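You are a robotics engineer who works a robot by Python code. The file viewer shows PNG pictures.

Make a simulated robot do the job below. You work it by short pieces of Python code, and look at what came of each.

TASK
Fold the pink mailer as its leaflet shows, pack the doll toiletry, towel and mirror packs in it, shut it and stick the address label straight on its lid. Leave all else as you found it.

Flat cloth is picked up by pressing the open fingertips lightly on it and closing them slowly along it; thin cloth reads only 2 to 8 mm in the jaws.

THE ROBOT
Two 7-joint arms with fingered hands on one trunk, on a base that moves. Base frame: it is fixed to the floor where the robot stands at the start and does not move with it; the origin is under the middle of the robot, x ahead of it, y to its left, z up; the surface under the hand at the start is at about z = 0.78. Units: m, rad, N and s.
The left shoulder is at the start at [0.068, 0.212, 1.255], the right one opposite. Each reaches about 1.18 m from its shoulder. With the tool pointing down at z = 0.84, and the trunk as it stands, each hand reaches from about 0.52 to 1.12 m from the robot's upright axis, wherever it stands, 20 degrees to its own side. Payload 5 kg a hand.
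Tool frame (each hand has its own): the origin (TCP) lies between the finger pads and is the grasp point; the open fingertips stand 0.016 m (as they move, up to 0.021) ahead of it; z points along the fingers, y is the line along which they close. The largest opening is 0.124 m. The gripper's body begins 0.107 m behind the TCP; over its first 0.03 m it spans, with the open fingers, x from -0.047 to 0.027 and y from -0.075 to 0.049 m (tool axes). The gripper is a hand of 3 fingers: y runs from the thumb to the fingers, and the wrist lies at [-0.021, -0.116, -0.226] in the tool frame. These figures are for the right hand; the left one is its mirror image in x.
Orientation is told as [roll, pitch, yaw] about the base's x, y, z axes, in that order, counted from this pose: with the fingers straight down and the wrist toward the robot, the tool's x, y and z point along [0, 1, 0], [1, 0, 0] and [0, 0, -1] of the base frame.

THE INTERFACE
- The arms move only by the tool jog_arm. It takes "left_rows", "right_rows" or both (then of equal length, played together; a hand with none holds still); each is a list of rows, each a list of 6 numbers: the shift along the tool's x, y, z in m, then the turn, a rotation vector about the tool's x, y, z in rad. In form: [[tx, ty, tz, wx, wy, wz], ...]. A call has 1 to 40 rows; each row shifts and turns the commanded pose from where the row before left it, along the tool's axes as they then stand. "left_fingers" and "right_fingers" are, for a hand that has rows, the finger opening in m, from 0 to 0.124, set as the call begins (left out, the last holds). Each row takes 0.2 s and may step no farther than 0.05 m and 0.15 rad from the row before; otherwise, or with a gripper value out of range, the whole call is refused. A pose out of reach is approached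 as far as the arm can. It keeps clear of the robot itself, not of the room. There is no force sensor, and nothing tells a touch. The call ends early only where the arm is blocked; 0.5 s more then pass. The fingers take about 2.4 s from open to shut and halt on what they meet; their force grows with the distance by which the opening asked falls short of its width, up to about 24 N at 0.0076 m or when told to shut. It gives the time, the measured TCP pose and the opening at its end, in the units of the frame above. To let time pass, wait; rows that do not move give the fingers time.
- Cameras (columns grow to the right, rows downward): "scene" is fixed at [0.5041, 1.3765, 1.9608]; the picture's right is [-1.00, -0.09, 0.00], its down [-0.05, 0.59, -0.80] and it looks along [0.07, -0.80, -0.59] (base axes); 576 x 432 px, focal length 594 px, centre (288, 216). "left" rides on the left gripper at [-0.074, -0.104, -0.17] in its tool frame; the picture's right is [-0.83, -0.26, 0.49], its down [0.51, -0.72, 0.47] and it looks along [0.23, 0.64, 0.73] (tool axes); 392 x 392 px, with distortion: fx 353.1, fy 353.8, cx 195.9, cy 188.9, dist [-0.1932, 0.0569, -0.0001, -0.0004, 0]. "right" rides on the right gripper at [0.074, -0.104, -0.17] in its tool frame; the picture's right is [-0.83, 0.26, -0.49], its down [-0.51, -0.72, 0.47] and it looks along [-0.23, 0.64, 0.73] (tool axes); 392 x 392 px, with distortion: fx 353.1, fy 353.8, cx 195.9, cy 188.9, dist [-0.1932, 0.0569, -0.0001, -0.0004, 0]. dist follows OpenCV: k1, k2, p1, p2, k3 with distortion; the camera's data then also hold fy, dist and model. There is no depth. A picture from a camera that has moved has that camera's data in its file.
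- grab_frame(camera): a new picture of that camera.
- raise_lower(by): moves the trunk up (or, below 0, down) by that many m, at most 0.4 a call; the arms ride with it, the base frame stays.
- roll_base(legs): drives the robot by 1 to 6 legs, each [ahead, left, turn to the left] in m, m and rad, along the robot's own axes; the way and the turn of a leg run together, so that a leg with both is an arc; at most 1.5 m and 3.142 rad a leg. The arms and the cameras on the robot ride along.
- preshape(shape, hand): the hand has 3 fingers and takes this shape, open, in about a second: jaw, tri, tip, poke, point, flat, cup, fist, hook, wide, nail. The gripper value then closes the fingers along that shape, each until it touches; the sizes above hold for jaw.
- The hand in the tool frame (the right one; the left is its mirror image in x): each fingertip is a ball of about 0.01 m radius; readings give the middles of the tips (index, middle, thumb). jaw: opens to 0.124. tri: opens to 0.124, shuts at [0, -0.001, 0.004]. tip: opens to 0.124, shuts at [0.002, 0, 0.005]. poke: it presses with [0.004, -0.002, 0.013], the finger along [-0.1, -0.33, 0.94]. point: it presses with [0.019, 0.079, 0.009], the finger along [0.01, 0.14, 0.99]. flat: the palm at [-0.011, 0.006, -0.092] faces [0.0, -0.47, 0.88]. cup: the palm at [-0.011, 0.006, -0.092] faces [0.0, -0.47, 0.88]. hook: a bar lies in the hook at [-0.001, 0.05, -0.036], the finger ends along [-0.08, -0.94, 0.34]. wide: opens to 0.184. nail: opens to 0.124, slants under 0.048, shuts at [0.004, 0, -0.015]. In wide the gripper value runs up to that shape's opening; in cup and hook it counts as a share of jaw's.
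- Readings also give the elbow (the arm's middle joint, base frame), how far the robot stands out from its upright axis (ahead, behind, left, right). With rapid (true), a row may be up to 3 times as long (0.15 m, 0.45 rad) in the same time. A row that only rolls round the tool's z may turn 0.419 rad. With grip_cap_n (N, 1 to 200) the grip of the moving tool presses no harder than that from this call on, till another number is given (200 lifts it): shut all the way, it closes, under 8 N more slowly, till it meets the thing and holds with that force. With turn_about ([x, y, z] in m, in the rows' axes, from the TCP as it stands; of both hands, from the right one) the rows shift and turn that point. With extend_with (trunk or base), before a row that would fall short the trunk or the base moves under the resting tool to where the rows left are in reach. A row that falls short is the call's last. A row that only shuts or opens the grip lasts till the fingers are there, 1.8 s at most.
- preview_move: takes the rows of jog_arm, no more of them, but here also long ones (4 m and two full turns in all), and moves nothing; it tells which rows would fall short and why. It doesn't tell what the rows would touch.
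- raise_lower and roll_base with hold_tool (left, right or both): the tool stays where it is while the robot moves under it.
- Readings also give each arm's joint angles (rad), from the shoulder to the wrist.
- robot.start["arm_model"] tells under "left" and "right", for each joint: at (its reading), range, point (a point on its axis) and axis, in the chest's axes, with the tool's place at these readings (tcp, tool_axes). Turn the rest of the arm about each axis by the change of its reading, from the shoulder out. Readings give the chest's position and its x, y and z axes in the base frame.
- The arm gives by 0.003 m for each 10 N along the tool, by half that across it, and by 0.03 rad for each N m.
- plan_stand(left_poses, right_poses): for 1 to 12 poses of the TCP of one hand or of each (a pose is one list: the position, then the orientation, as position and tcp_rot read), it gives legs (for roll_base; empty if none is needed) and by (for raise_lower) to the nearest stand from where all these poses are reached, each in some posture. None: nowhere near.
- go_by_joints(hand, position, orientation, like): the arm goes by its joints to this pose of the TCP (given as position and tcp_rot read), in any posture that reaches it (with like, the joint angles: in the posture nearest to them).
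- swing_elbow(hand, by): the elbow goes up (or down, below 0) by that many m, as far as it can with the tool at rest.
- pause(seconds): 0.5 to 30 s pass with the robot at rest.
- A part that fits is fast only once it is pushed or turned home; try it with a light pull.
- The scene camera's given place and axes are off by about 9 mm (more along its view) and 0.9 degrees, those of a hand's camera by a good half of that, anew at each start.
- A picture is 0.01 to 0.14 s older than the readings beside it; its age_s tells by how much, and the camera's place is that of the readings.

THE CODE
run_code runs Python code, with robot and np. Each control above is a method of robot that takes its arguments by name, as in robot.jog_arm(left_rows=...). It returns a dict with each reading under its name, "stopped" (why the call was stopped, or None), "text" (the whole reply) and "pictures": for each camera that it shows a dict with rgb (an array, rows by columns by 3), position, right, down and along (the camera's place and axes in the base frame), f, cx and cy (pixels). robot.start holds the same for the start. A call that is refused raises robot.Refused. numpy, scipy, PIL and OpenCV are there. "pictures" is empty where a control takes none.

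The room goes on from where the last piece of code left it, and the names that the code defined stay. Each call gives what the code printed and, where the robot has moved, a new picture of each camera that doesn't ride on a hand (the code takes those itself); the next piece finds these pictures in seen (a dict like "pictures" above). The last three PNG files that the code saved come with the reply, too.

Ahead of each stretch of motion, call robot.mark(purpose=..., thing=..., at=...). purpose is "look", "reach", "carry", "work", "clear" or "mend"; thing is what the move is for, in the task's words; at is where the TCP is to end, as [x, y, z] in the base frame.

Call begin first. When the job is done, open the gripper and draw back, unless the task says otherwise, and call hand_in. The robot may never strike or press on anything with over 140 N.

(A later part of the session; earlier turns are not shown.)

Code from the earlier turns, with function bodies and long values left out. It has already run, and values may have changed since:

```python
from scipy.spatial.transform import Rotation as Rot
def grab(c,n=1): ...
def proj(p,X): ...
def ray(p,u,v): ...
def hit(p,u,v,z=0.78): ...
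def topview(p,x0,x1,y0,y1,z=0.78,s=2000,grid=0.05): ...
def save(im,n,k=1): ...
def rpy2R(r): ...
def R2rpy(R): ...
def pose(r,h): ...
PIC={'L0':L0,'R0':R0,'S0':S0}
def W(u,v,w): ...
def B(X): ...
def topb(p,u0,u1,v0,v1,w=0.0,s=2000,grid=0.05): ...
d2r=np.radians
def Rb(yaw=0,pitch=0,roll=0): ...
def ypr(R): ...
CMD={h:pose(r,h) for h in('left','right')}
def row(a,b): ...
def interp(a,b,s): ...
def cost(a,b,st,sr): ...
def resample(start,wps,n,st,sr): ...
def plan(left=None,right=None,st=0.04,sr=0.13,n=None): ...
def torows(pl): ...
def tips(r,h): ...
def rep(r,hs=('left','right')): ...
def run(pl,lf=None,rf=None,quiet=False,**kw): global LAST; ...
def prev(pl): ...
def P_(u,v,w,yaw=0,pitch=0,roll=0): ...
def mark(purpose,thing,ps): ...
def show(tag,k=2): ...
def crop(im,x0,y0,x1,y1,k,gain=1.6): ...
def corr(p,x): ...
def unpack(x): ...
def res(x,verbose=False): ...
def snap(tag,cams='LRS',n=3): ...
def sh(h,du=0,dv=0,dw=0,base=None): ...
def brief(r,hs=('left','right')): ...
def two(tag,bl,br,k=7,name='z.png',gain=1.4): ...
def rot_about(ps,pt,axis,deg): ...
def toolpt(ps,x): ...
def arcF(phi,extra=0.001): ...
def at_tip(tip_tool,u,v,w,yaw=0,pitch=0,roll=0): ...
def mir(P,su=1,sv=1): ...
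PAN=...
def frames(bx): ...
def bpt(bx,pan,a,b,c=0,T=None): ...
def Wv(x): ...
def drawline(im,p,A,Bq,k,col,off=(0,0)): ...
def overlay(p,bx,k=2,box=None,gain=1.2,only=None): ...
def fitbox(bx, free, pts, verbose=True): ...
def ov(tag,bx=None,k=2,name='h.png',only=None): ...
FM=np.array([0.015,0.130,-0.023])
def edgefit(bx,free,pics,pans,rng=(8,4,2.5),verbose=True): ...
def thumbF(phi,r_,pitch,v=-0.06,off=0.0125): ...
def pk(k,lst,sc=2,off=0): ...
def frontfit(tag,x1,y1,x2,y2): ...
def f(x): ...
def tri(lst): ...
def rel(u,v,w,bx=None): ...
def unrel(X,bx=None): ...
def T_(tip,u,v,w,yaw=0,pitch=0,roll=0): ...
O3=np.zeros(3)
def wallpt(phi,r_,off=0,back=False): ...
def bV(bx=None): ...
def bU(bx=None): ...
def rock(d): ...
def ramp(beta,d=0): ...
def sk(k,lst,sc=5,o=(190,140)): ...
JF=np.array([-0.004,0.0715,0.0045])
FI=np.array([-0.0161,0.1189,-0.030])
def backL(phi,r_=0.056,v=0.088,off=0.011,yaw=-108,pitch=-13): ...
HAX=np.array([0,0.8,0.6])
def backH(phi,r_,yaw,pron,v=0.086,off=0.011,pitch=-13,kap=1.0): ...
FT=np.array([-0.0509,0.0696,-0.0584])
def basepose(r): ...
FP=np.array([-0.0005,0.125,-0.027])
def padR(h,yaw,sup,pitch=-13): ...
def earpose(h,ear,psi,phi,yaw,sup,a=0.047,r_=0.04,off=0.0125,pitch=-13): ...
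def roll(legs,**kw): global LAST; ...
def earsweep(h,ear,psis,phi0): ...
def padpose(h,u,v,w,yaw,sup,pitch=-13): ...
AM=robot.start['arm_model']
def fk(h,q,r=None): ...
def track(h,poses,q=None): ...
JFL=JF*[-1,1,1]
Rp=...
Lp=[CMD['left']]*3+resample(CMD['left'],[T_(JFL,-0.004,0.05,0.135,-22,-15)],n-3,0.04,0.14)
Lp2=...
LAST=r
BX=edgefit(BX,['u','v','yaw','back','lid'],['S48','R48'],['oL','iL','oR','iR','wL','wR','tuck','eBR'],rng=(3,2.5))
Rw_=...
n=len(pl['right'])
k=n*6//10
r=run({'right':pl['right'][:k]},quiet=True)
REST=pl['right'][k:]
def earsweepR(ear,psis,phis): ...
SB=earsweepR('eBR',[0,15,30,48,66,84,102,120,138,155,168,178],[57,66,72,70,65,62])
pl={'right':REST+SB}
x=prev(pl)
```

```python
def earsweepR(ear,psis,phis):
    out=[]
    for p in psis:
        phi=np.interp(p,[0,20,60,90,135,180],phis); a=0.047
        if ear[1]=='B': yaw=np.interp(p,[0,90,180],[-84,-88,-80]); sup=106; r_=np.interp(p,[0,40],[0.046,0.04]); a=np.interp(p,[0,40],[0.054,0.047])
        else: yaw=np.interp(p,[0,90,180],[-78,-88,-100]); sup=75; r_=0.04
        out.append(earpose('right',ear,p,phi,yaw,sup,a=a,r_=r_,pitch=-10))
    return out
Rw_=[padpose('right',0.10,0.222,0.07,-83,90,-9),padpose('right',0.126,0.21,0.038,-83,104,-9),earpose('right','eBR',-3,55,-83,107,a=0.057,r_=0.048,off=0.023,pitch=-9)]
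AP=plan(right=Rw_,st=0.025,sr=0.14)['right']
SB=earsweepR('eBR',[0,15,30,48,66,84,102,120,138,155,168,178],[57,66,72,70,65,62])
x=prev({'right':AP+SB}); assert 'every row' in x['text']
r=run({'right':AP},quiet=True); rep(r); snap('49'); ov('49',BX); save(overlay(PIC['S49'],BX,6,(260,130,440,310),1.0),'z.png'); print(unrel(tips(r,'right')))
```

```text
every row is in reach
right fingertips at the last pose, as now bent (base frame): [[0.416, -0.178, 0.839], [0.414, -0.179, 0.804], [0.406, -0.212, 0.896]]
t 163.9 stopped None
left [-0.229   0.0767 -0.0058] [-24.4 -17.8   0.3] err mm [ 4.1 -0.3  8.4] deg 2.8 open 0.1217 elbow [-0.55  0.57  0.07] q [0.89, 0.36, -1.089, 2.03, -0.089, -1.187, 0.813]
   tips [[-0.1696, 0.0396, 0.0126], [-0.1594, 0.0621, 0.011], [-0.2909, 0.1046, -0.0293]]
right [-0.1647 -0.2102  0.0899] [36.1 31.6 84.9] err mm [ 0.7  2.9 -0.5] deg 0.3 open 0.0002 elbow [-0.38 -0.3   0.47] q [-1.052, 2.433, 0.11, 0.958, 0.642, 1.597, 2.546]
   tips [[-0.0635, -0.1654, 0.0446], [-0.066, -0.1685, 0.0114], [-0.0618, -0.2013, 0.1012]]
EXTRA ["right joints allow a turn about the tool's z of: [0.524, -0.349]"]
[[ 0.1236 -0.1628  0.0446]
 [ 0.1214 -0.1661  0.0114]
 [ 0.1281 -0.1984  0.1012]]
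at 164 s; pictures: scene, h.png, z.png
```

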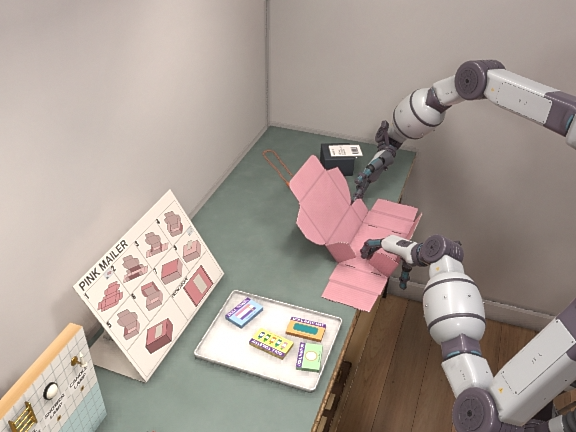

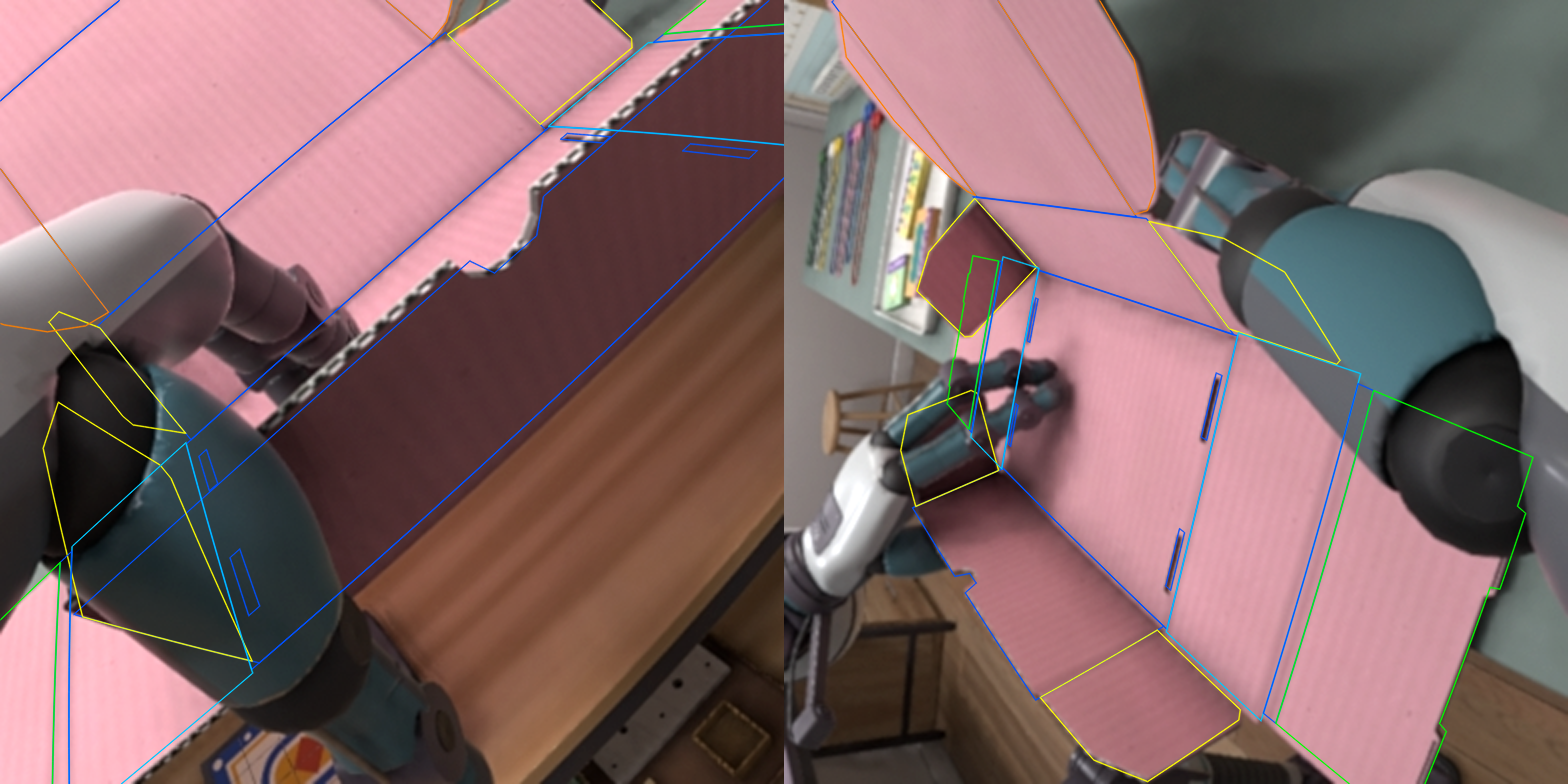

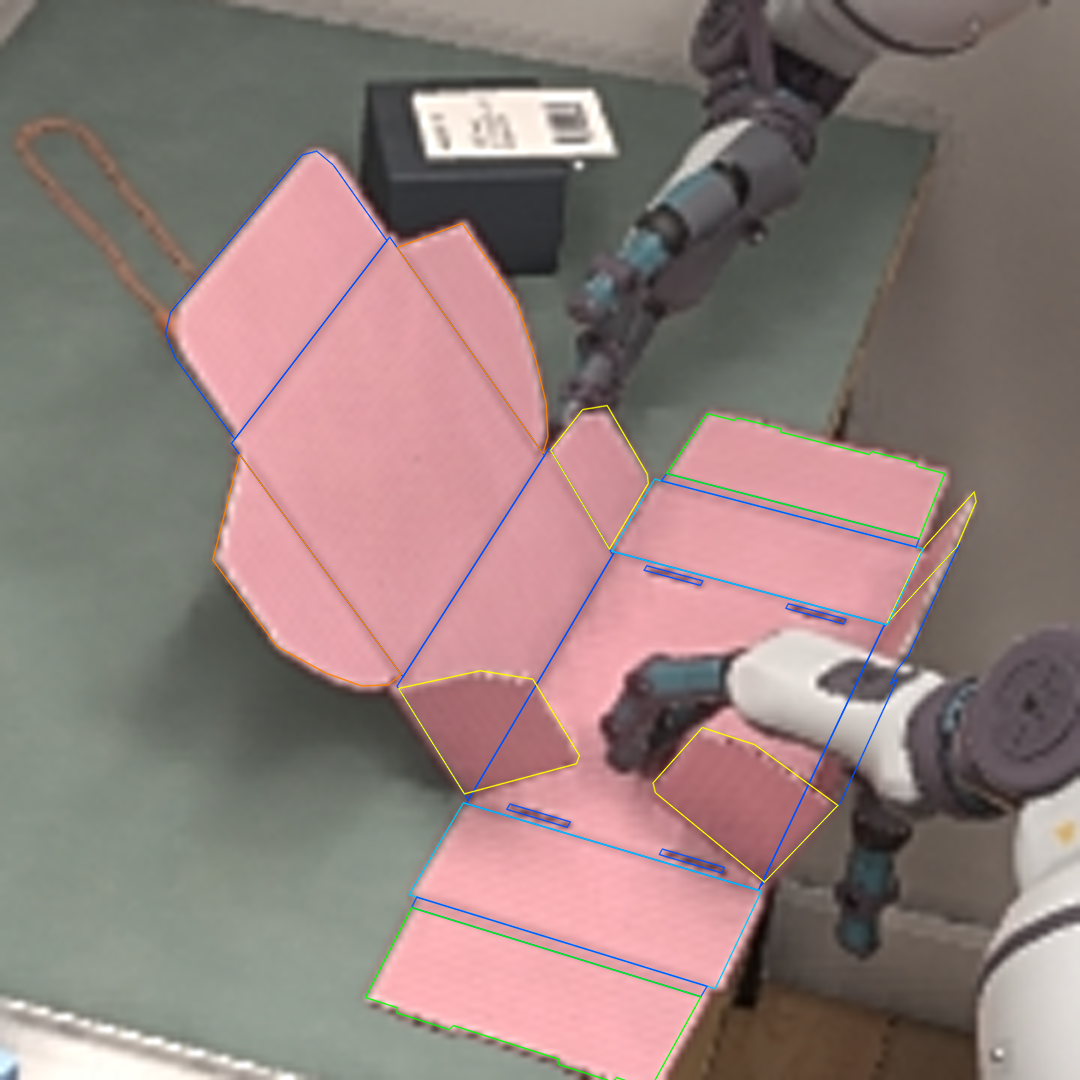

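```python
import inspect
pl=plan(right=SB); r=prev(pl); assert 'every row' in r['text']
mark('work','fold the right back ear of the mailer in',SB[-1])
r=run(pl)
snap('50'); 
b2=dict(BX); b2['eBR']=170
ov('50',b2)
save(overlay(PIC['S50'],b2,4,box=(200,130,440,330)),'s.png')
```

```text
every row is in reach
right fingertips at the last pose, as now bent (base frame): [[0.416, -0.178, 0.839], [0.413, -0.178, 0.806], [0.406, -0.212, 0.895]]
t 165.5 stopped None
right [-0.2042 -0.1013  0.1052] [33.8 30.6 85. ] err mm [-1.1  3.2 -0.2] deg 0.1 open 0.0002 elbow [-0.39 -0.32  0.54] q [-0.857, 2.391, 0.143, 1.386, 0.604, 1.278, 2.492]
   tips [[-0.0942, -0.0627, 0.0619], [-0.1062, -0.0619, 0.0285], [-0.1011, -0.0966, 0.1181]]
EXTRA ["right joints allow a turn about the tool's z of: [0.524, -1.047]"]
at 166 s; pictures: scene, h.png, s.png
```

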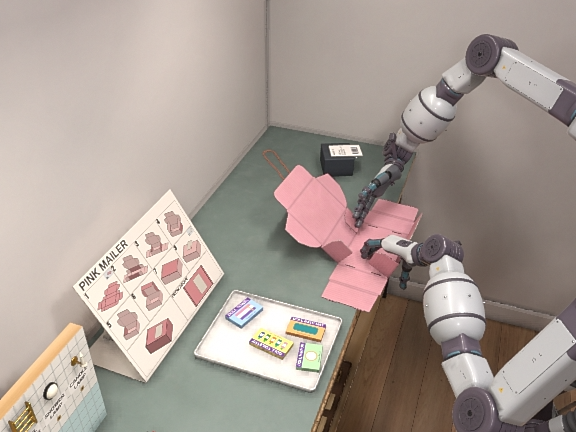

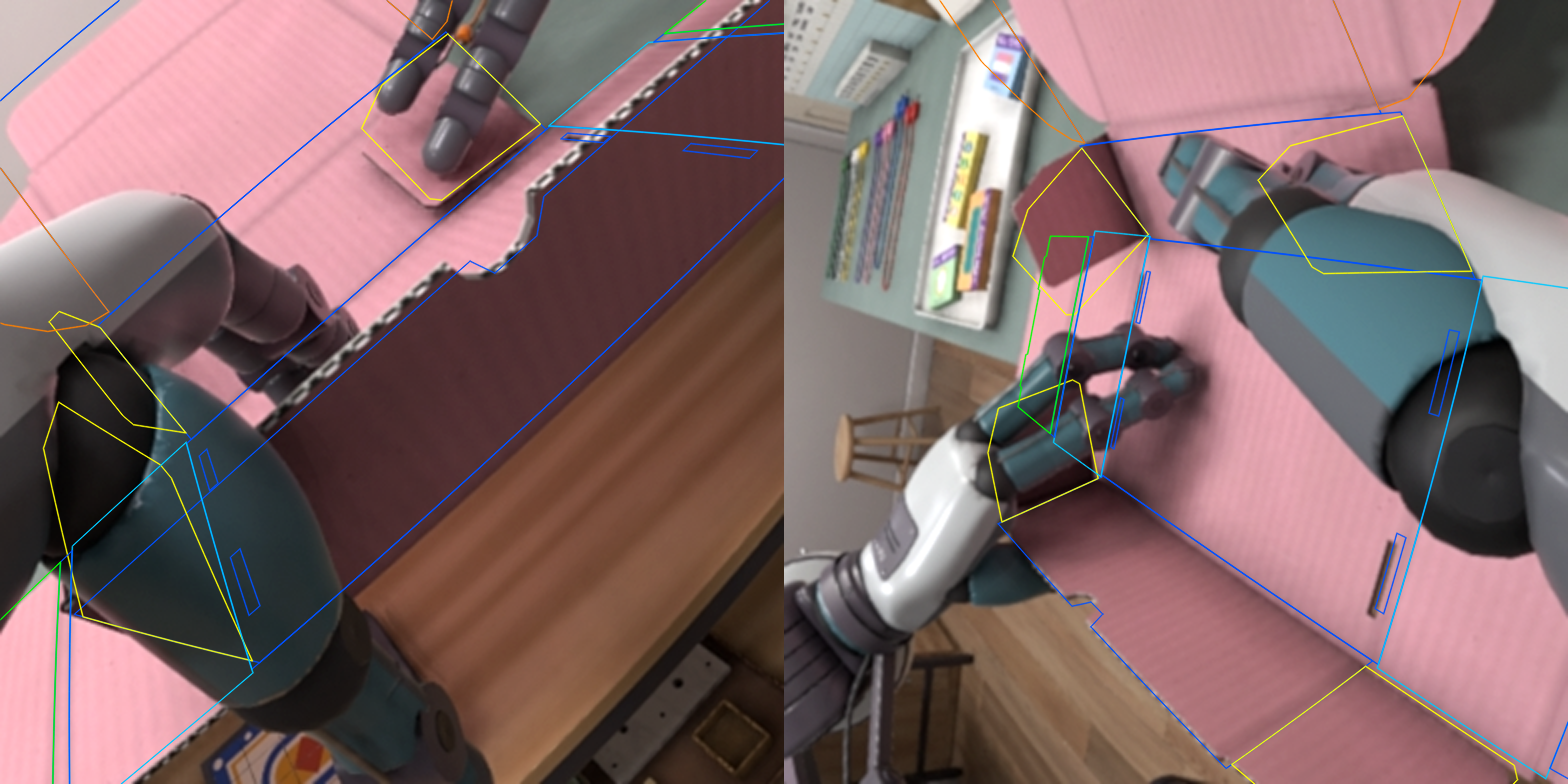

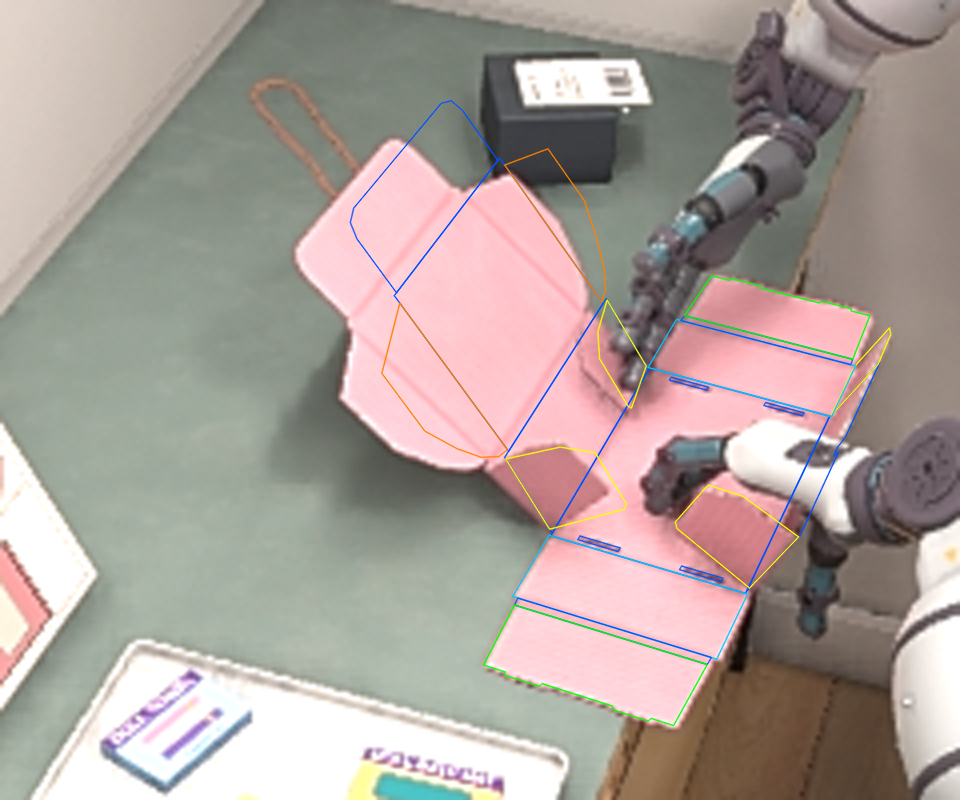

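```python
b2=dict(BX); b2['eBR']=165; b2['back']=40; b2['lid']=-3
ov('50',b2)
save(overlay(PIC['S50'],b2,4,box=(200,130,440,330)),'s.png')
print(PAN)
```

```text
{'base': (None, None, [(-0.076, -0.116), (0.076, -0.116), (0.076, 0.116), (-0.076, 0.116)]), 'front': ('base', ((-0.076, 0), (0, 1, 0)), [(-0.076, -0.113), (-0.1495, -0.113), (-0.1495, -0.01), (-0.141, -0.006), (-0.141, 0.006), (-0.1495, 0.01), (-0.1495, 0.113), (-0.076, 0.113)]), 'back': ('base', ((0.076, 0), (0, -1, 0)), [(0.076, -0.113), (0.1485, -0.113), (0.1485, 0.113), (0.076, 0.113)]), 'lid': ('back', ((0.1485, 0), (0, -1, 0)), [(0.1485, -0.105), (0.297, -0.105), (0.297, 0.105), (0.1485, 0.105)]), 'tuck': ('lid', ((0.297, 0), (0, -1, 0)), [(0.297, -0.101), (0.347, -0.101), (0.359, -0.096), (0.364, -0.083), (0.364, 0.083), (0.359, 0.096), (0.347, 0.101), (0.297, 0.101)]), 'eFL': ('front', ((0, 0.113), (1, 0, 0)), [(-0.08, 0.113), (-0.08, 0.181), (-0.084, 0.185), (-0.1313, 0.185), (-0.1437, 0.161), (-0.147, 0.113)]), 'eBL': ('back', ((0, 0.113), (1, 0, 0)), [(0.08, 0.113), (0.08, 0.181), (0.084, 0.185), (0.1313, 0.185), (0.1437, 0.161), (0.147, 0.113)]), 'wL': ('lid', ((0, 0.105), (1, 0, 0)), [(0.15, 0.105), (0.153, 0.118), (0.165, 0.135), (0.185, 0.151), (0.2146, 0.1685), (0.2683, 0.1685), (0.29, 0.105)]), 'oL': ('base', ((0, 0.116), (1, 0, 0)), [(-0.0775, 0.116), (-0.0775, 0.191), (0.0775, 0.191), (0.0775, 0.116)]), 'bL': ('oL', ((0, 0.191), (1, 0, 0)), [(-0.0735, 0.191), (-0.073, 0.199), (0.073, 0.199), (0.0735, 0.191)]), 'iL': ('bL', ((0, 0.199), (1, 0, 0)), [(-0.073, 0.199), (-0.0702, 0.2662), (-0.054, 0.2662), (-0.053, 0.2695), (-0.027, 0.2695), (-0.026, 0.2662), (0.026, 0.2662), (0.027, 0.2695), (0.053, 0.2695), (0.054, 0.2662), (0.0702, 0.2662), (0.073, 0.199)]), 'eFR': ('front', ((0, -0.113), (-1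, 0, 0)), [(-0.08, -0.113), (-0.08, -0.181), (-0.084, -0.185), (-0.1313, -0.185), (-0.1437, -0.161), (-0.147, -0.113)]), 'eBR': ('back', ((0, -0.113), (-1, 0, 0)), [(0.08, -0.113), (0.08, -0.181), (0.084, -0.185), (0.1313, -0.185), (0.1437, -0.161), (0.147, -0.113)]), 'wR': ('lid', ((0, -0.105), (-1, 0, 0)), [(0.15, -0.105), (0.153, -0.118), (0.165, -0.135), (0.185, -0.151), (0.2146, -0.1685), (0.2683, -0.1685), (0.29, -0.105)]), 'oR': ('base', ((0, -0.116), (-1, 0, 0)), [(-0.0775, -0.116), (-0.0775, -0.191), (0.0775, -0.191), (0.0775, -0.116)]), 'bR': ('oR', ((0, -0.191), (-1, 0, 0)), [(-0.0735, -0.191), (-0.073, -0.199), (0.073, -0.199), (0.0735, -0.191)]), 'iR': ('bR', ((0, -0.199), (-1, 0, 0)), [(-0.073, -0.199), (-0.0702, -0.2662), (-0.054, -0.2662), (-0.053, -0.2695), (-0.027, -0.2695), (-0.026, -0.2662), (0.026, -0.2662), (0.027, -0.2695), (0.053, -0.2695), (0.054, -0.2662), (0.0702, -0.2662), (0.073, -0.199)])}
at 166 s; pictures: h.png, s.png
```

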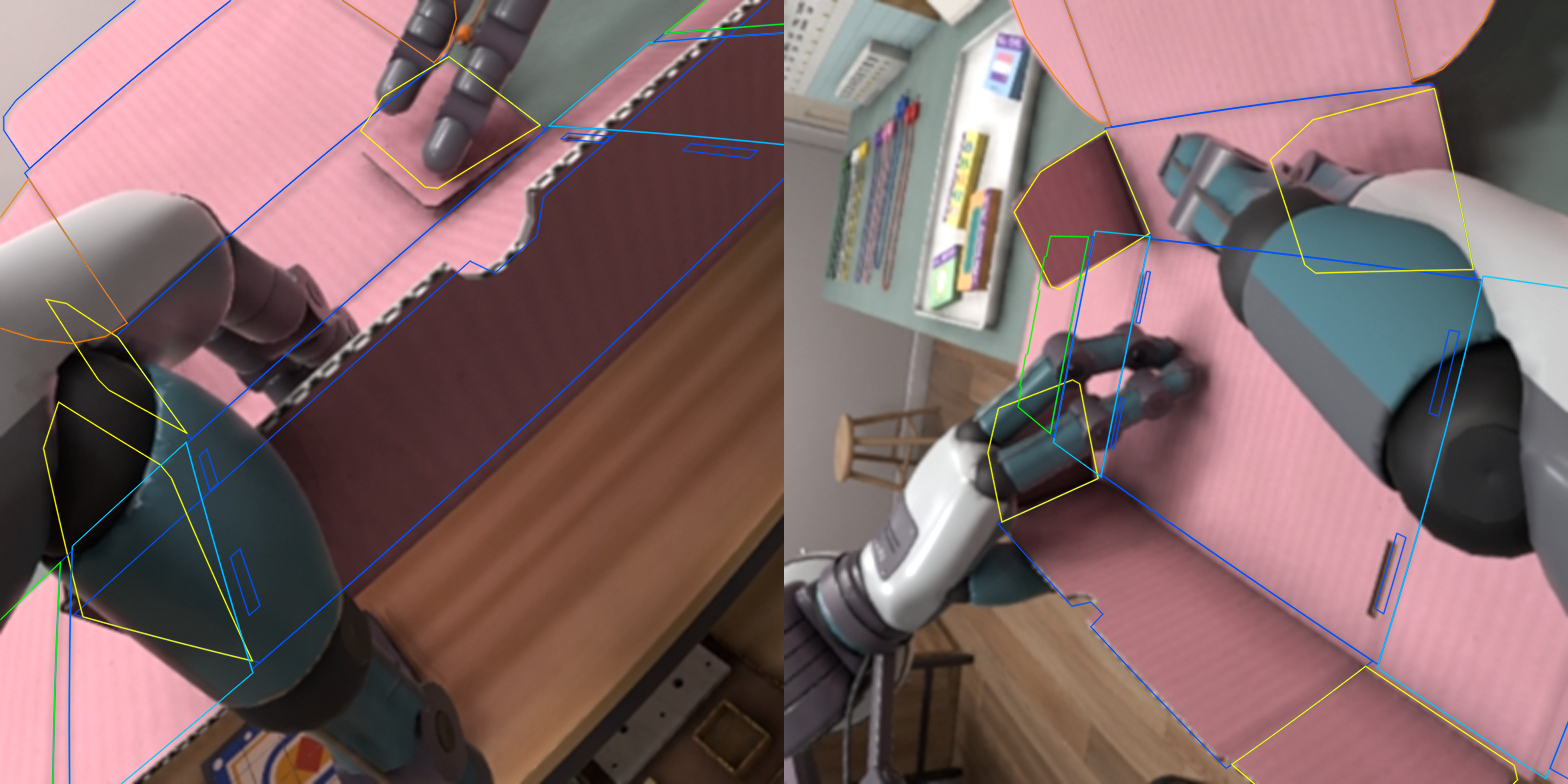

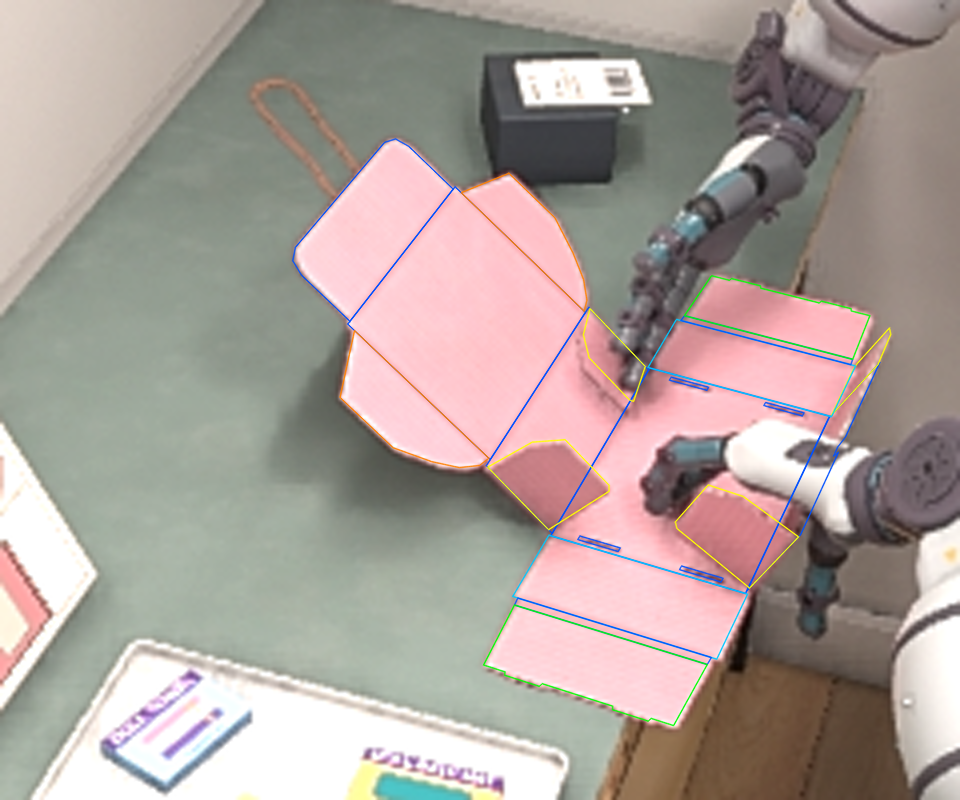

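```python
BX['back']=42; BX['lid']=-3
print(FP,FI,FM,FT,HAX)
ret=earsweepR('eBR',[155,130,105],[55,55,55,55,50,44])
phF=[64,71,70,66,62,60]
SF=earsweepR('eFR',[0,15,30,45,60,75,90,105,120,135,150,163,174],phF)
st0=earpose('right','eFR',0,64,-78,75,a=0.047,r_=0.04,off=0.028,pitch=-10)
def fpt(ps,h='right'): 
    s=1 if h=='left' else -1
    return unrel(*B(ps[0]+ps[1]@(FP*[s,1,1])))
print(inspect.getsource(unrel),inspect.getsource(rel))
for p in ret+[st0]+SF: print(np.round(fpt(p),4))
mid=[padpose('right',0.02,0.175,0.06,-85,98,-10),padpose('right',-0.07,0.215,0.05,-81,85,-10),padpose('right',-0.118,0.21,0.035,-78,77,-10)]
pl=plan(right=ret+mid+[st0]); r=prev(pl); print(len(pl['right']))
for q,e,w_,er in track('right',pl['right']+SF)[::2]: print(q.round(2),e.round(2),w_.round(2),round(er,4))
print(AM['right']['range'])
print(LAST['right_joint angles'])
```

```text
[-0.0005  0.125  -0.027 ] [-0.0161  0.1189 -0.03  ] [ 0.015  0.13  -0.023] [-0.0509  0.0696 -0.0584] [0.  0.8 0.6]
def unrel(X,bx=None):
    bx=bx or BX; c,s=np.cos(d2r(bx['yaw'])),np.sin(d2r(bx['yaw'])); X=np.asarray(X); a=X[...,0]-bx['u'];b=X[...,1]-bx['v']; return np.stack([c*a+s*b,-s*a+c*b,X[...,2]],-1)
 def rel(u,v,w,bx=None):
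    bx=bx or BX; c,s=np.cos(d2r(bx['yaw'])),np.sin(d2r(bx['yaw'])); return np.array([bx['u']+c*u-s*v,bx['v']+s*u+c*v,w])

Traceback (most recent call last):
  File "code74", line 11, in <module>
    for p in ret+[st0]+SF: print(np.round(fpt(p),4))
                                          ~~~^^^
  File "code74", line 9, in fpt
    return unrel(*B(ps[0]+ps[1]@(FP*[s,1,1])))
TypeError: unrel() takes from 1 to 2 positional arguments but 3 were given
at 166 s; pictures: none, as the robot has not moved
```

```python
def fpt(ps,h='right'): 
    s=1 if h=='left' else -1
    return unrel(B(ps[0]+ps[1]@(FP*[s,1,1])))
for p in ret+[st0]+SF: print(np.round(fpt(p),4))
mid=[padpose('right',0.02,0.175,0.06,-85,98,-10),padpose('right',-0.07,0.215,0.05,-81,85,-10),padpose('right',-0.118,0.21,0.035,-78,77,-10)]
pl=plan(right=ret+mid+[st0]); r=prev(pl); print(len(pl['right']))
for q,e,w_,er in track('right',pl['right']+SF)[::2]: print(q.round(2),e.round(2),w_.round(2),round(er,4))
print(AM['right']['range'])
print(LAST['right_joint angles'])
r=prev({'right':pl['right']+SF})
```

```text
[ 0.0802 -0.0757  0.0528]
[ 0.0674 -0.0924  0.0611]
[ 0.0609 -0.1129  0.0633]
[-0.1187 -0.16    0.0259]
[-0.1048 -0.16    0.0327]
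[-0.0901 -0.1616  0.0396]
[-0.0772 -0.16    0.0441]
[-0.0665 -0.1551  0.0481]
[-0.0573 -0.1473  0.0516]
[-0.0519 -0.1372  0.0551]
[-0.0493 -0.1255  0.0579]
[-0.0492 -0.1129  0.0592]
[-0.052  -0.1003  0.059 ]
[-0.0576 -0.0886  0.0573]
[-0.0651 -0.0785  0.0538]
[-0.0731 -0.0717  0.0497]
[-0.0808 -0.0676  0.0455]
every row is in reach
right fingertips at the last pose, as now bent (base frame): [[0.193, -0.2, 0.82], [0.197, -0.204, 0.785], [0.16, -0.222, 0.873]]
10
[-0.83  2.38  0.11  1.34  0.54  1.37  2.5 ] [-0.4  -0.32  0.54] [-0.16 -0.37  0.18] 0.0
[-0.82  2.32  0.06  1.31  0.45  1.44  2.4 ] [-0.42 -0.34  0.54] [-0.18 -0.43  0.18] 0.0
[-0.75  2.22  0.    1.38  0.37  1.38  2.25] [-0.46 -0.38  0.55] [-0.24 -0.47  0.18] 0.0
[-0.64  2.11 -0.1   1.5   0.28  1.28  2.08] [-0.51 -0.41  0.56] [-0.31 -0.49  0.17] 0.0
[-0.55  2.02 -0.17  1.65  0.23  1.11  1.93] [-0.55 -0.43  0.56] [-0.37 -0.46  0.16] 0.0
[-0.58  2.05 -0.1   1.69  0.25  1.04  1.92] [-0.54 -0.42  0.56] [-0.35 -0.43  0.16] 0.0
[-0.63  2.11 -0.05  1.61  0.24  1.12  1.95] [-0.51 -0.41  0.56] [-0.31 -0.43  0.17] 0.0
[-0.67  2.17  0.    1.56  0.24  1.17  1.96] [-0.49 -0.39  0.56] [-0.27 -0.42  0.18] 0.0
[-0.69  2.21  0.04  1.54  0.24  1.19  1.97] [-0.47 -0.38  0.57] [-0.25 -0.4   0.18] 0.0
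[-0.72  2.26  0.06  1.54  0.22  1.2   1.96] [-0.45 -0.36  0.57] [-0.23 -0.38  0.18] 0.0
[-0.74  2.3   0.08  1.56  0.2   1.2   1.94] [-0.44 -0.35  0.56] [-0.22 -0.35  0.18] 0.0
[-0.76  2.32  0.09  1.56  0.18  1.2   1.92] [-0.43 -0.34  0.56] [-0.22 -0.34  0.17] 0.0
[[-1.15192, 2.96706], [-0.40143, 2.56563], [-2.56563, 2.56563], [0.03491, 2.51327], [-2.86234, 2.86234], [-2.00713, 2.00713], [-3.00197, 3.00197]]
[-0.857, 2.391, 0.143, 1.386, 0.604, 1.278, 2.492]
every row is in reach
right fingertips at the last pose, as now bent (base frame): [[0.258, -0.126, 0.84], [0.263, -0.128, 0.805], [0.235, -0.159, 0.892]]
at 166 s; pictures: scene
```

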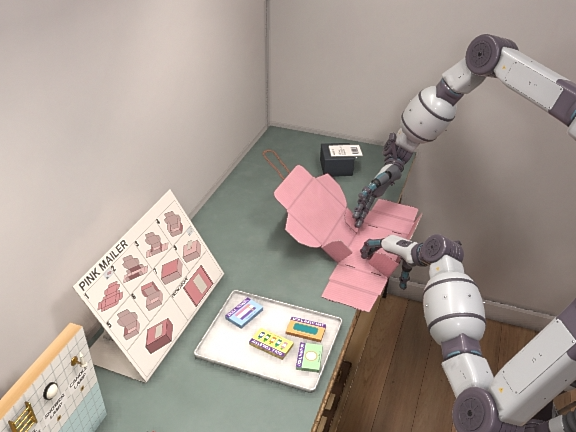

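```python
mark('reach','right front ear of the mailer',st0)
r=run(pl)
snap('51')
b2=dict(BX); b2['eBR']=92; b2['back']=52; b2['lid']=-4
ov('51',b2)
save(overlay(PIC['S51'],b2,4,box=(200,130,440,330)),'s.png')
```

```text
t 168.8 stopped None
right [-0.4191 -0.2027  0.0376] [37.5 12.7 62.1] err mm [-0.6 -1.8 -3.4] deg 0.4 open 0.1192 elbow [-0.55 -0.43  0.55] q [-0.588, 2.021, -0.103, 1.702, 0.218, 1.025, 1.915]
   tips [[-0.3101, -0.143, 0.0405], [-0.3011, -0.1476, 0.0072], [-0.336, -0.1737, 0.0929]]
EXTRA ["right joints allow a turn about the tool's z of: [1.222, -1.92]"]
at 169 s; pictures: scene, h.png, s.png
```

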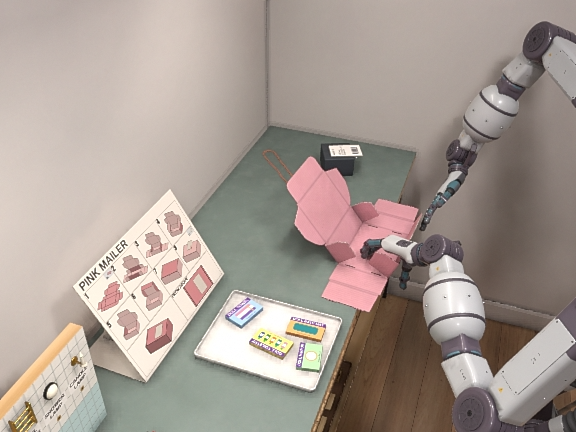

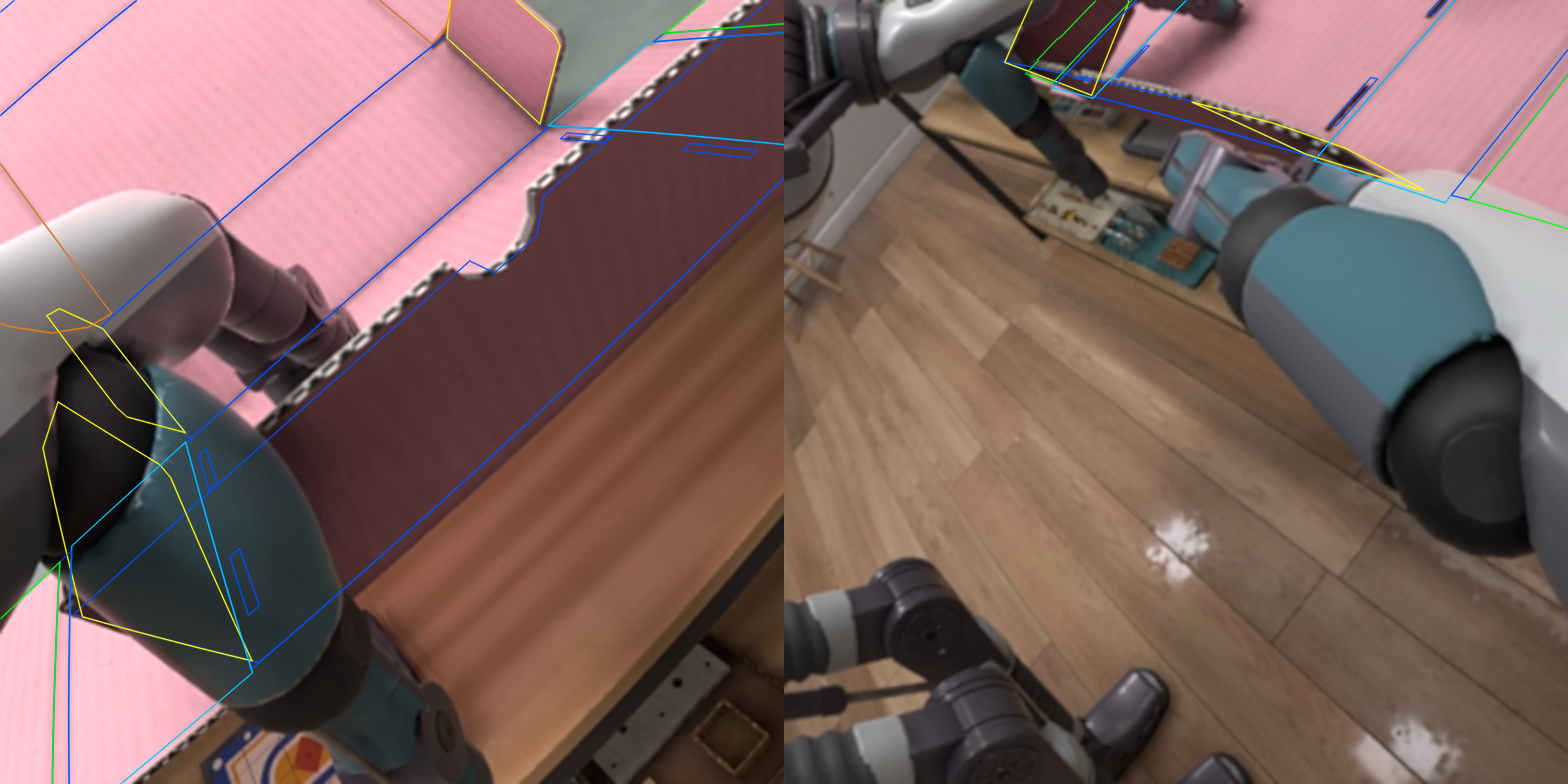

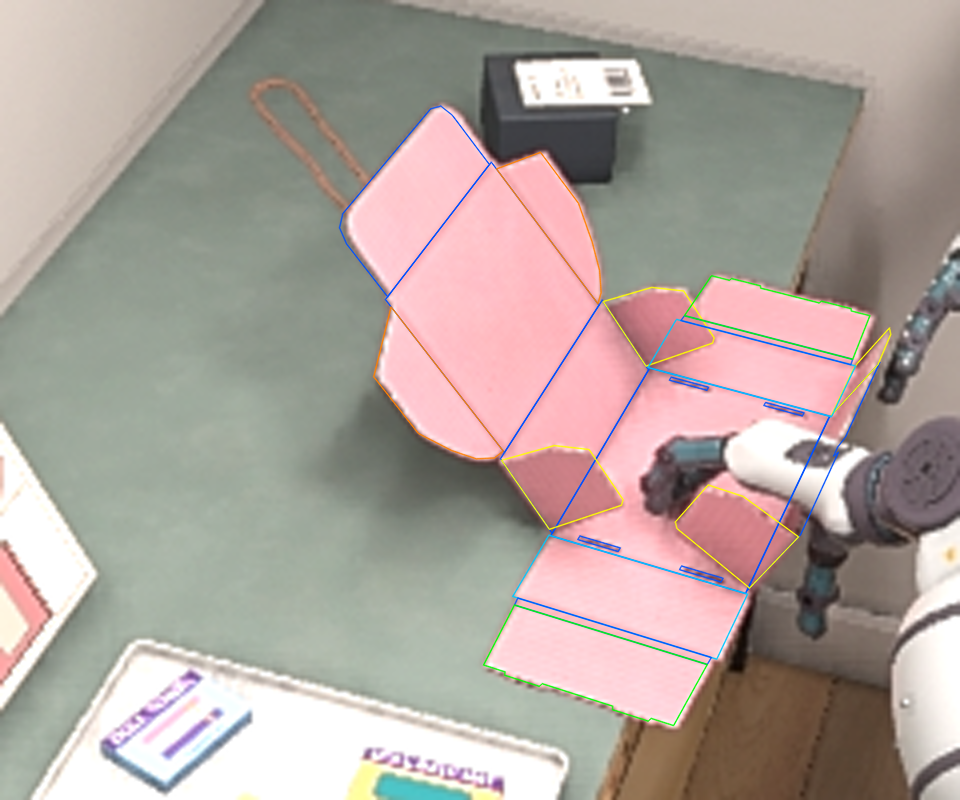

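```python
BX.update(eBR=93,back=52,lid=-4)
pl={'right':SF}; r=prev(pl); assert 'every row' in r['text']
mark('work','fold the right front ear of the mailer in',SF[-1])
r=run(pl)
snap('52')
b2=dict(BX); b2['eFR']=170; b2['front']=55
ov('52',b2)
save(overlay(PIC['S52'],b2,4,box=(200,130,440,330)),'s.png')
```

```text
every row is in reach
right fingertips at the last pose, as now bent (base frame): [[0.258, -0.126, 0.84], [0.267, -0.129, 0.806], [0.235, -0.159, 0.892]]
t 171.8 stopped None
right [-0.3452 -0.1475  0.0577] [58.1 12.9 61.8] err mm [ 0.5  1.4 -3. ] deg 0.4 open 0.1192 elbow [-0.43 -0.35  0.56] q [-0.768, 2.307, 0.112, 1.566, 0.166, 1.187, 1.932]
   tips [[-0.2643, -0.0531, 0.0603], [-0.2514, -0.0548, 0.0267], [-0.2779, -0.0906, 0.1129]]
EXTRA ["right joints allow a turn about the tool's z of: [1.047, -1.222]"]
at 172 s; pictures: scene, h.png, s.png
```

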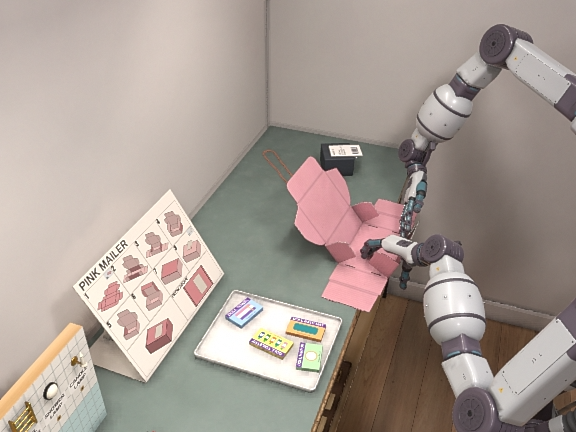

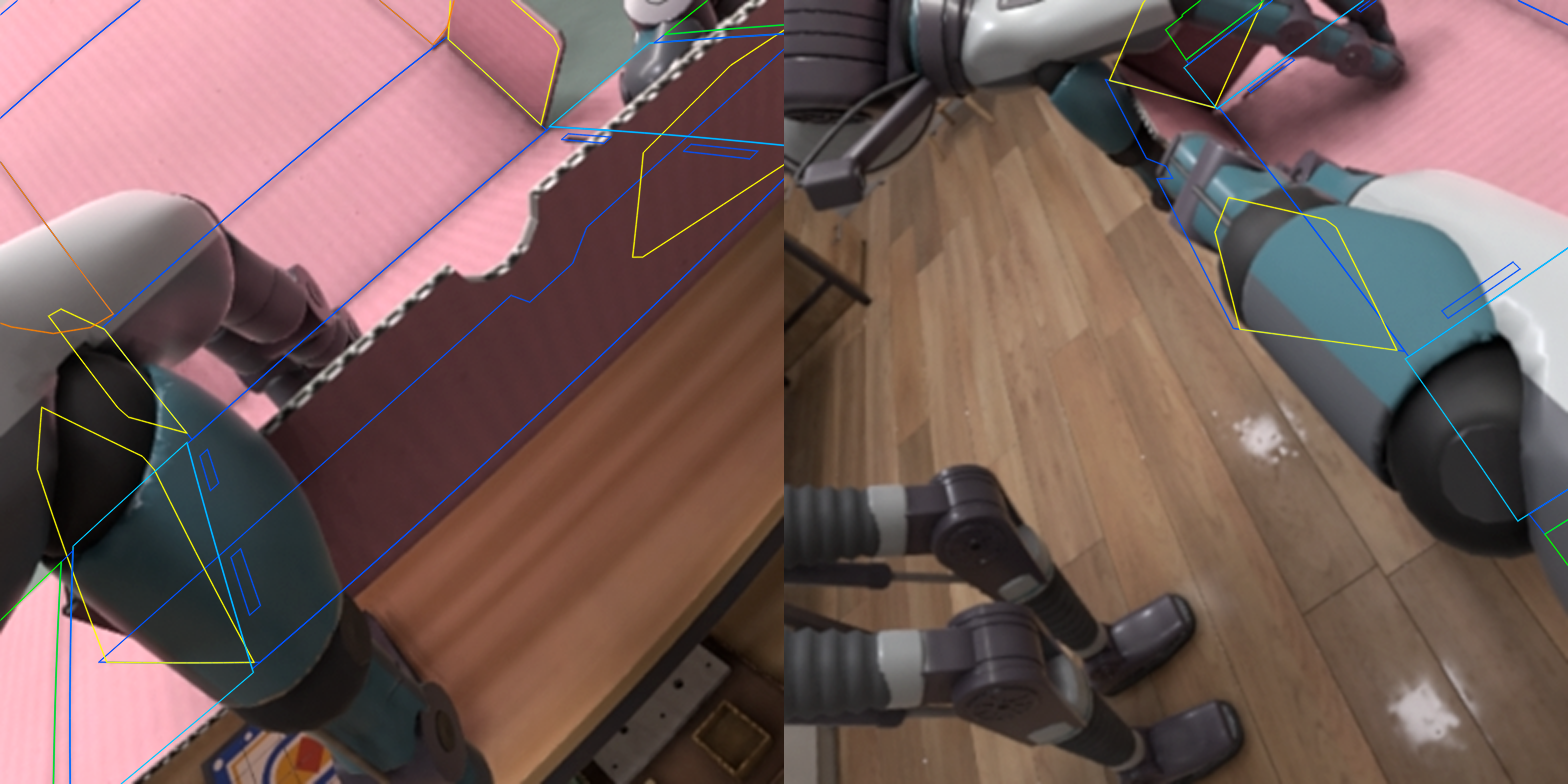

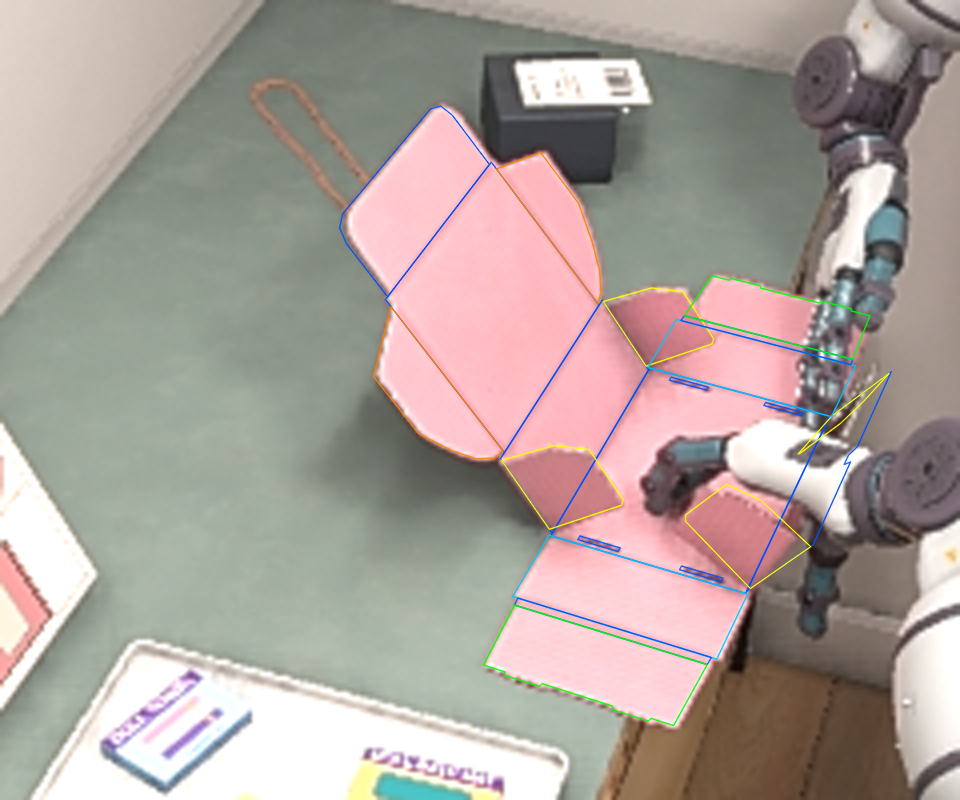

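```python
def Rbox(): 
    return np.stack([Wv(rel(1,0,0))-Wv(rel(0,0,0)),Wv(rel(0,1,0))-Wv(rel(0,0,0)),[0,0,1]],1)
def spanR(h,beta,gam):
    s=1 if h=='right' else -1
    z=np.array([0,s*np.cos(d2r(beta)),-np.sin(d2r(beta))]); y=np.array([1.,0,0]); x=np.cross(y,z)
    return Rbox()@Rot.from_euler('z',s*gam,degrees=True).as_matrix()@np.stack([x,y,z],1)
def span(h,u,v,w,beta=15,gam=0,tip=np.zeros(3)):
    R=spanR(h,beta,gam); return (Wv(rel(u,v,w))-R@np.asarray(tip),R)
BX['front']=65
ret=earsweepR('eFR',[155,130,105],[64,71,70,66,64,63])
w1=padpose('right',-0.02,0.165,0.06,-80,77,-10)
pre=span('right',0.03,-0.165,0.05)
pl=plan(right=ret+[w1,pre]); r=prev(pl); print(len(pl['right']))
for p in pl['right']: print(np.round(fpt(p),3), np.round(unrel(B(p[0])),3))
fin=span('right',0,-0.085,0.035)
for q,e,w_,er in track('right',pl['right']+[fin])[::2]: print(q.round(2),e.round(2),w_.round(2),round(er,4))
pl2=plan(right=ret+[w1,pre,fin]); r=prev(pl2)
```

```text
every row is in reach
right fingertips at the last pose, as now bent (base frame): [[0.44, -0.319, 0.85], [0.451, -0.326, 0.819], [0.387, -0.319, 0.891]]
10
[-0.052 -0.098  0.058] [-0.142 -0.188  0.073]
[-0.037 -0.133  0.059] [-0.136 -0.212  0.076]
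[-0.019 -0.165  0.06 ] [-0.127 -0.232  0.078]
[ 0.01  -0.167  0.061] [-0.104 -0.222  0.074]
[ 0.038 -0.17   0.062] [-0.082 -0.213  0.07 ]
[ 0.065 -0.173  0.062] [-0.06  -0.203  0.066]
[ 0.09  -0.177  0.061] [-0.037 -0.194  0.062]
[ 0.113 -0.182  0.061] [-0.015 -0.184  0.058]
[ 0.135 -0.186  0.059] [ 0.008 -0.175  0.054]
[ 0.155 -0.191  0.057] [ 0.03  -0.165  0.05 ]
[-0.72  2.25  0.08  1.54  0.2   1.2   1.97] [-0.45 -0.36  0.56] [-0.22 -0.37  0.18] 0.0
[-0.68  2.15  0.03  1.5   0.28  1.19  2.04] [-0.49 -0.4   0.56] [-0.26 -0.44  0.18] 0.0
[-0.75  2.08  0.14  1.49  0.45  1.1   2.03] [-0.51 -0.41  0.53] [-0.27 -0.44  0.16] 0.0
[-0.85  2.03  0.27  1.5   0.64  1.    1.97] [-0.52 -0.42  0.5 ] [-0.28 -0.42  0.13] 0.0
[-0.99  2.    0.43  1.53  0.89  0.91  1.83] [-0.53 -0.43  0.47] [-0.29 -0.39  0.1 ] 0.0
[-1.14  2.02  0.58  1.69  1.2   0.79  1.51] [-0.52 -0.42  0.44] [-0.31 -0.29  0.07] 0.0
every row is in reach
right fingertips at the last pose, as now bent (base frame): [[0.437, -0.234, 0.836], [0.448, -0.241, 0.804], [0.384, -0.234, 0.876]]
at 172 s; pictures: scene
```

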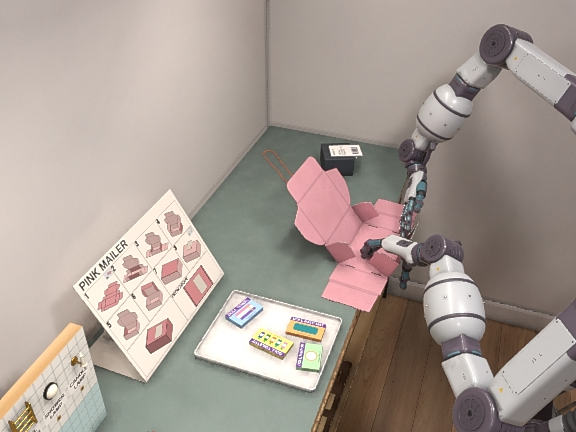

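```python
mark('reach','right end of the mailer, to hold front and back wall upright',pre)
r=run(pl)
r=robot.preshape(shape='wide',hand='right'); LAST=r; rep(r,('right',))
snap('53')
b2=dict(BX); b2['eFR']=93
ov('53',b2)
save(overlay(PIC['S53'],b2,4,box=(200,130,440,330)),'s.png')
print(r['text'])
```

```text
t 174.6 stopped None
right [-0.1568 -0.1604  0.0473] [-4.4 -0.1 74.7] err mm [ 0.2  0.1 -2.7] deg 0.4 open 0.1192 elbow [-0.52 -0.42  0.46] q [-1.056, 2.012, 0.483, 1.539, 1.061, 0.887, 1.721]
   tips [[-0.0403, -0.194, 0.0706], [-0.0311, -0.1933, 0.038], [-0.0909, -0.2082, 0.112]]
EXTRA ["right joints allow a turn about the tool's z of: [1.047, -0.698]"]
t 175.5 stopped None
right [-0.1568 -0.1599  0.0472] [-4.4 -0.2 74.7] err mm [ 0.2  0.6 -2.8] deg 0.4 open 0.1531 elbow [-0.52 -0.42  0.46] q [-1.056, 2.012, 0.485, 1.539, 1.063, 0.887, 1.717]
   tips [[-0.0564, -0.1834, 0.0611], [-0.0573, -0.188, 0.0382], [-0.2471, -0.1587, 0.0643]]
t: 175.5
left_position: [0.3265, -0.0086, 0.7743]
left_tcp_rot: [0.005, -0.31, -0.682]
left_opening: 0.1216
left_shape: jaw
left_fingertips: [[-0.0093, 0.0717, 0.0037], [0.0159, 0.0727, 0.0045], [-0.0002, -0.0718, 0.0016]]
left_joint angles: [0.888, 0.36, -1.089, 2.032, -0.091, -1.187, 0.813]
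left_elbow: [0.1374, 0.5477, 0.8481]
right_position: [0.3361, -0.2559, 0.8272]
right_tcp_rot: [1.303, -0.003, -0.334]
right_opening: 0.1531
right_shape: wide
right_fingertips: [[0.0089, 0.1019, -0.0188], [-0.0144, 0.1013, -0.0172], [0.0152, -0.0901, -0.0101]]
right_joint angles: [-1.056, 2.012, 0.485, 1.539, 1.063, 0.887, 1.717]
right_elbow: [-0.0812, -0.4162, 1.2403]
trunk travel left (down, up): [-0.448, 0.116]
robot x, y, heading: [-0.2134, 0.2689, -0.236]
stands out: [0.774, 0.26, 0.434, 0.739]
chest position: [-0.1685, 0.2588, 1.2659]
chest axes: [[0.8773, -0.2096, -0.4317], [0.2322, 0.9727, -0.0004], [0.42, -0.0999, 0.902]]
at 176 s; pictures: scene, h.png, s.png
```

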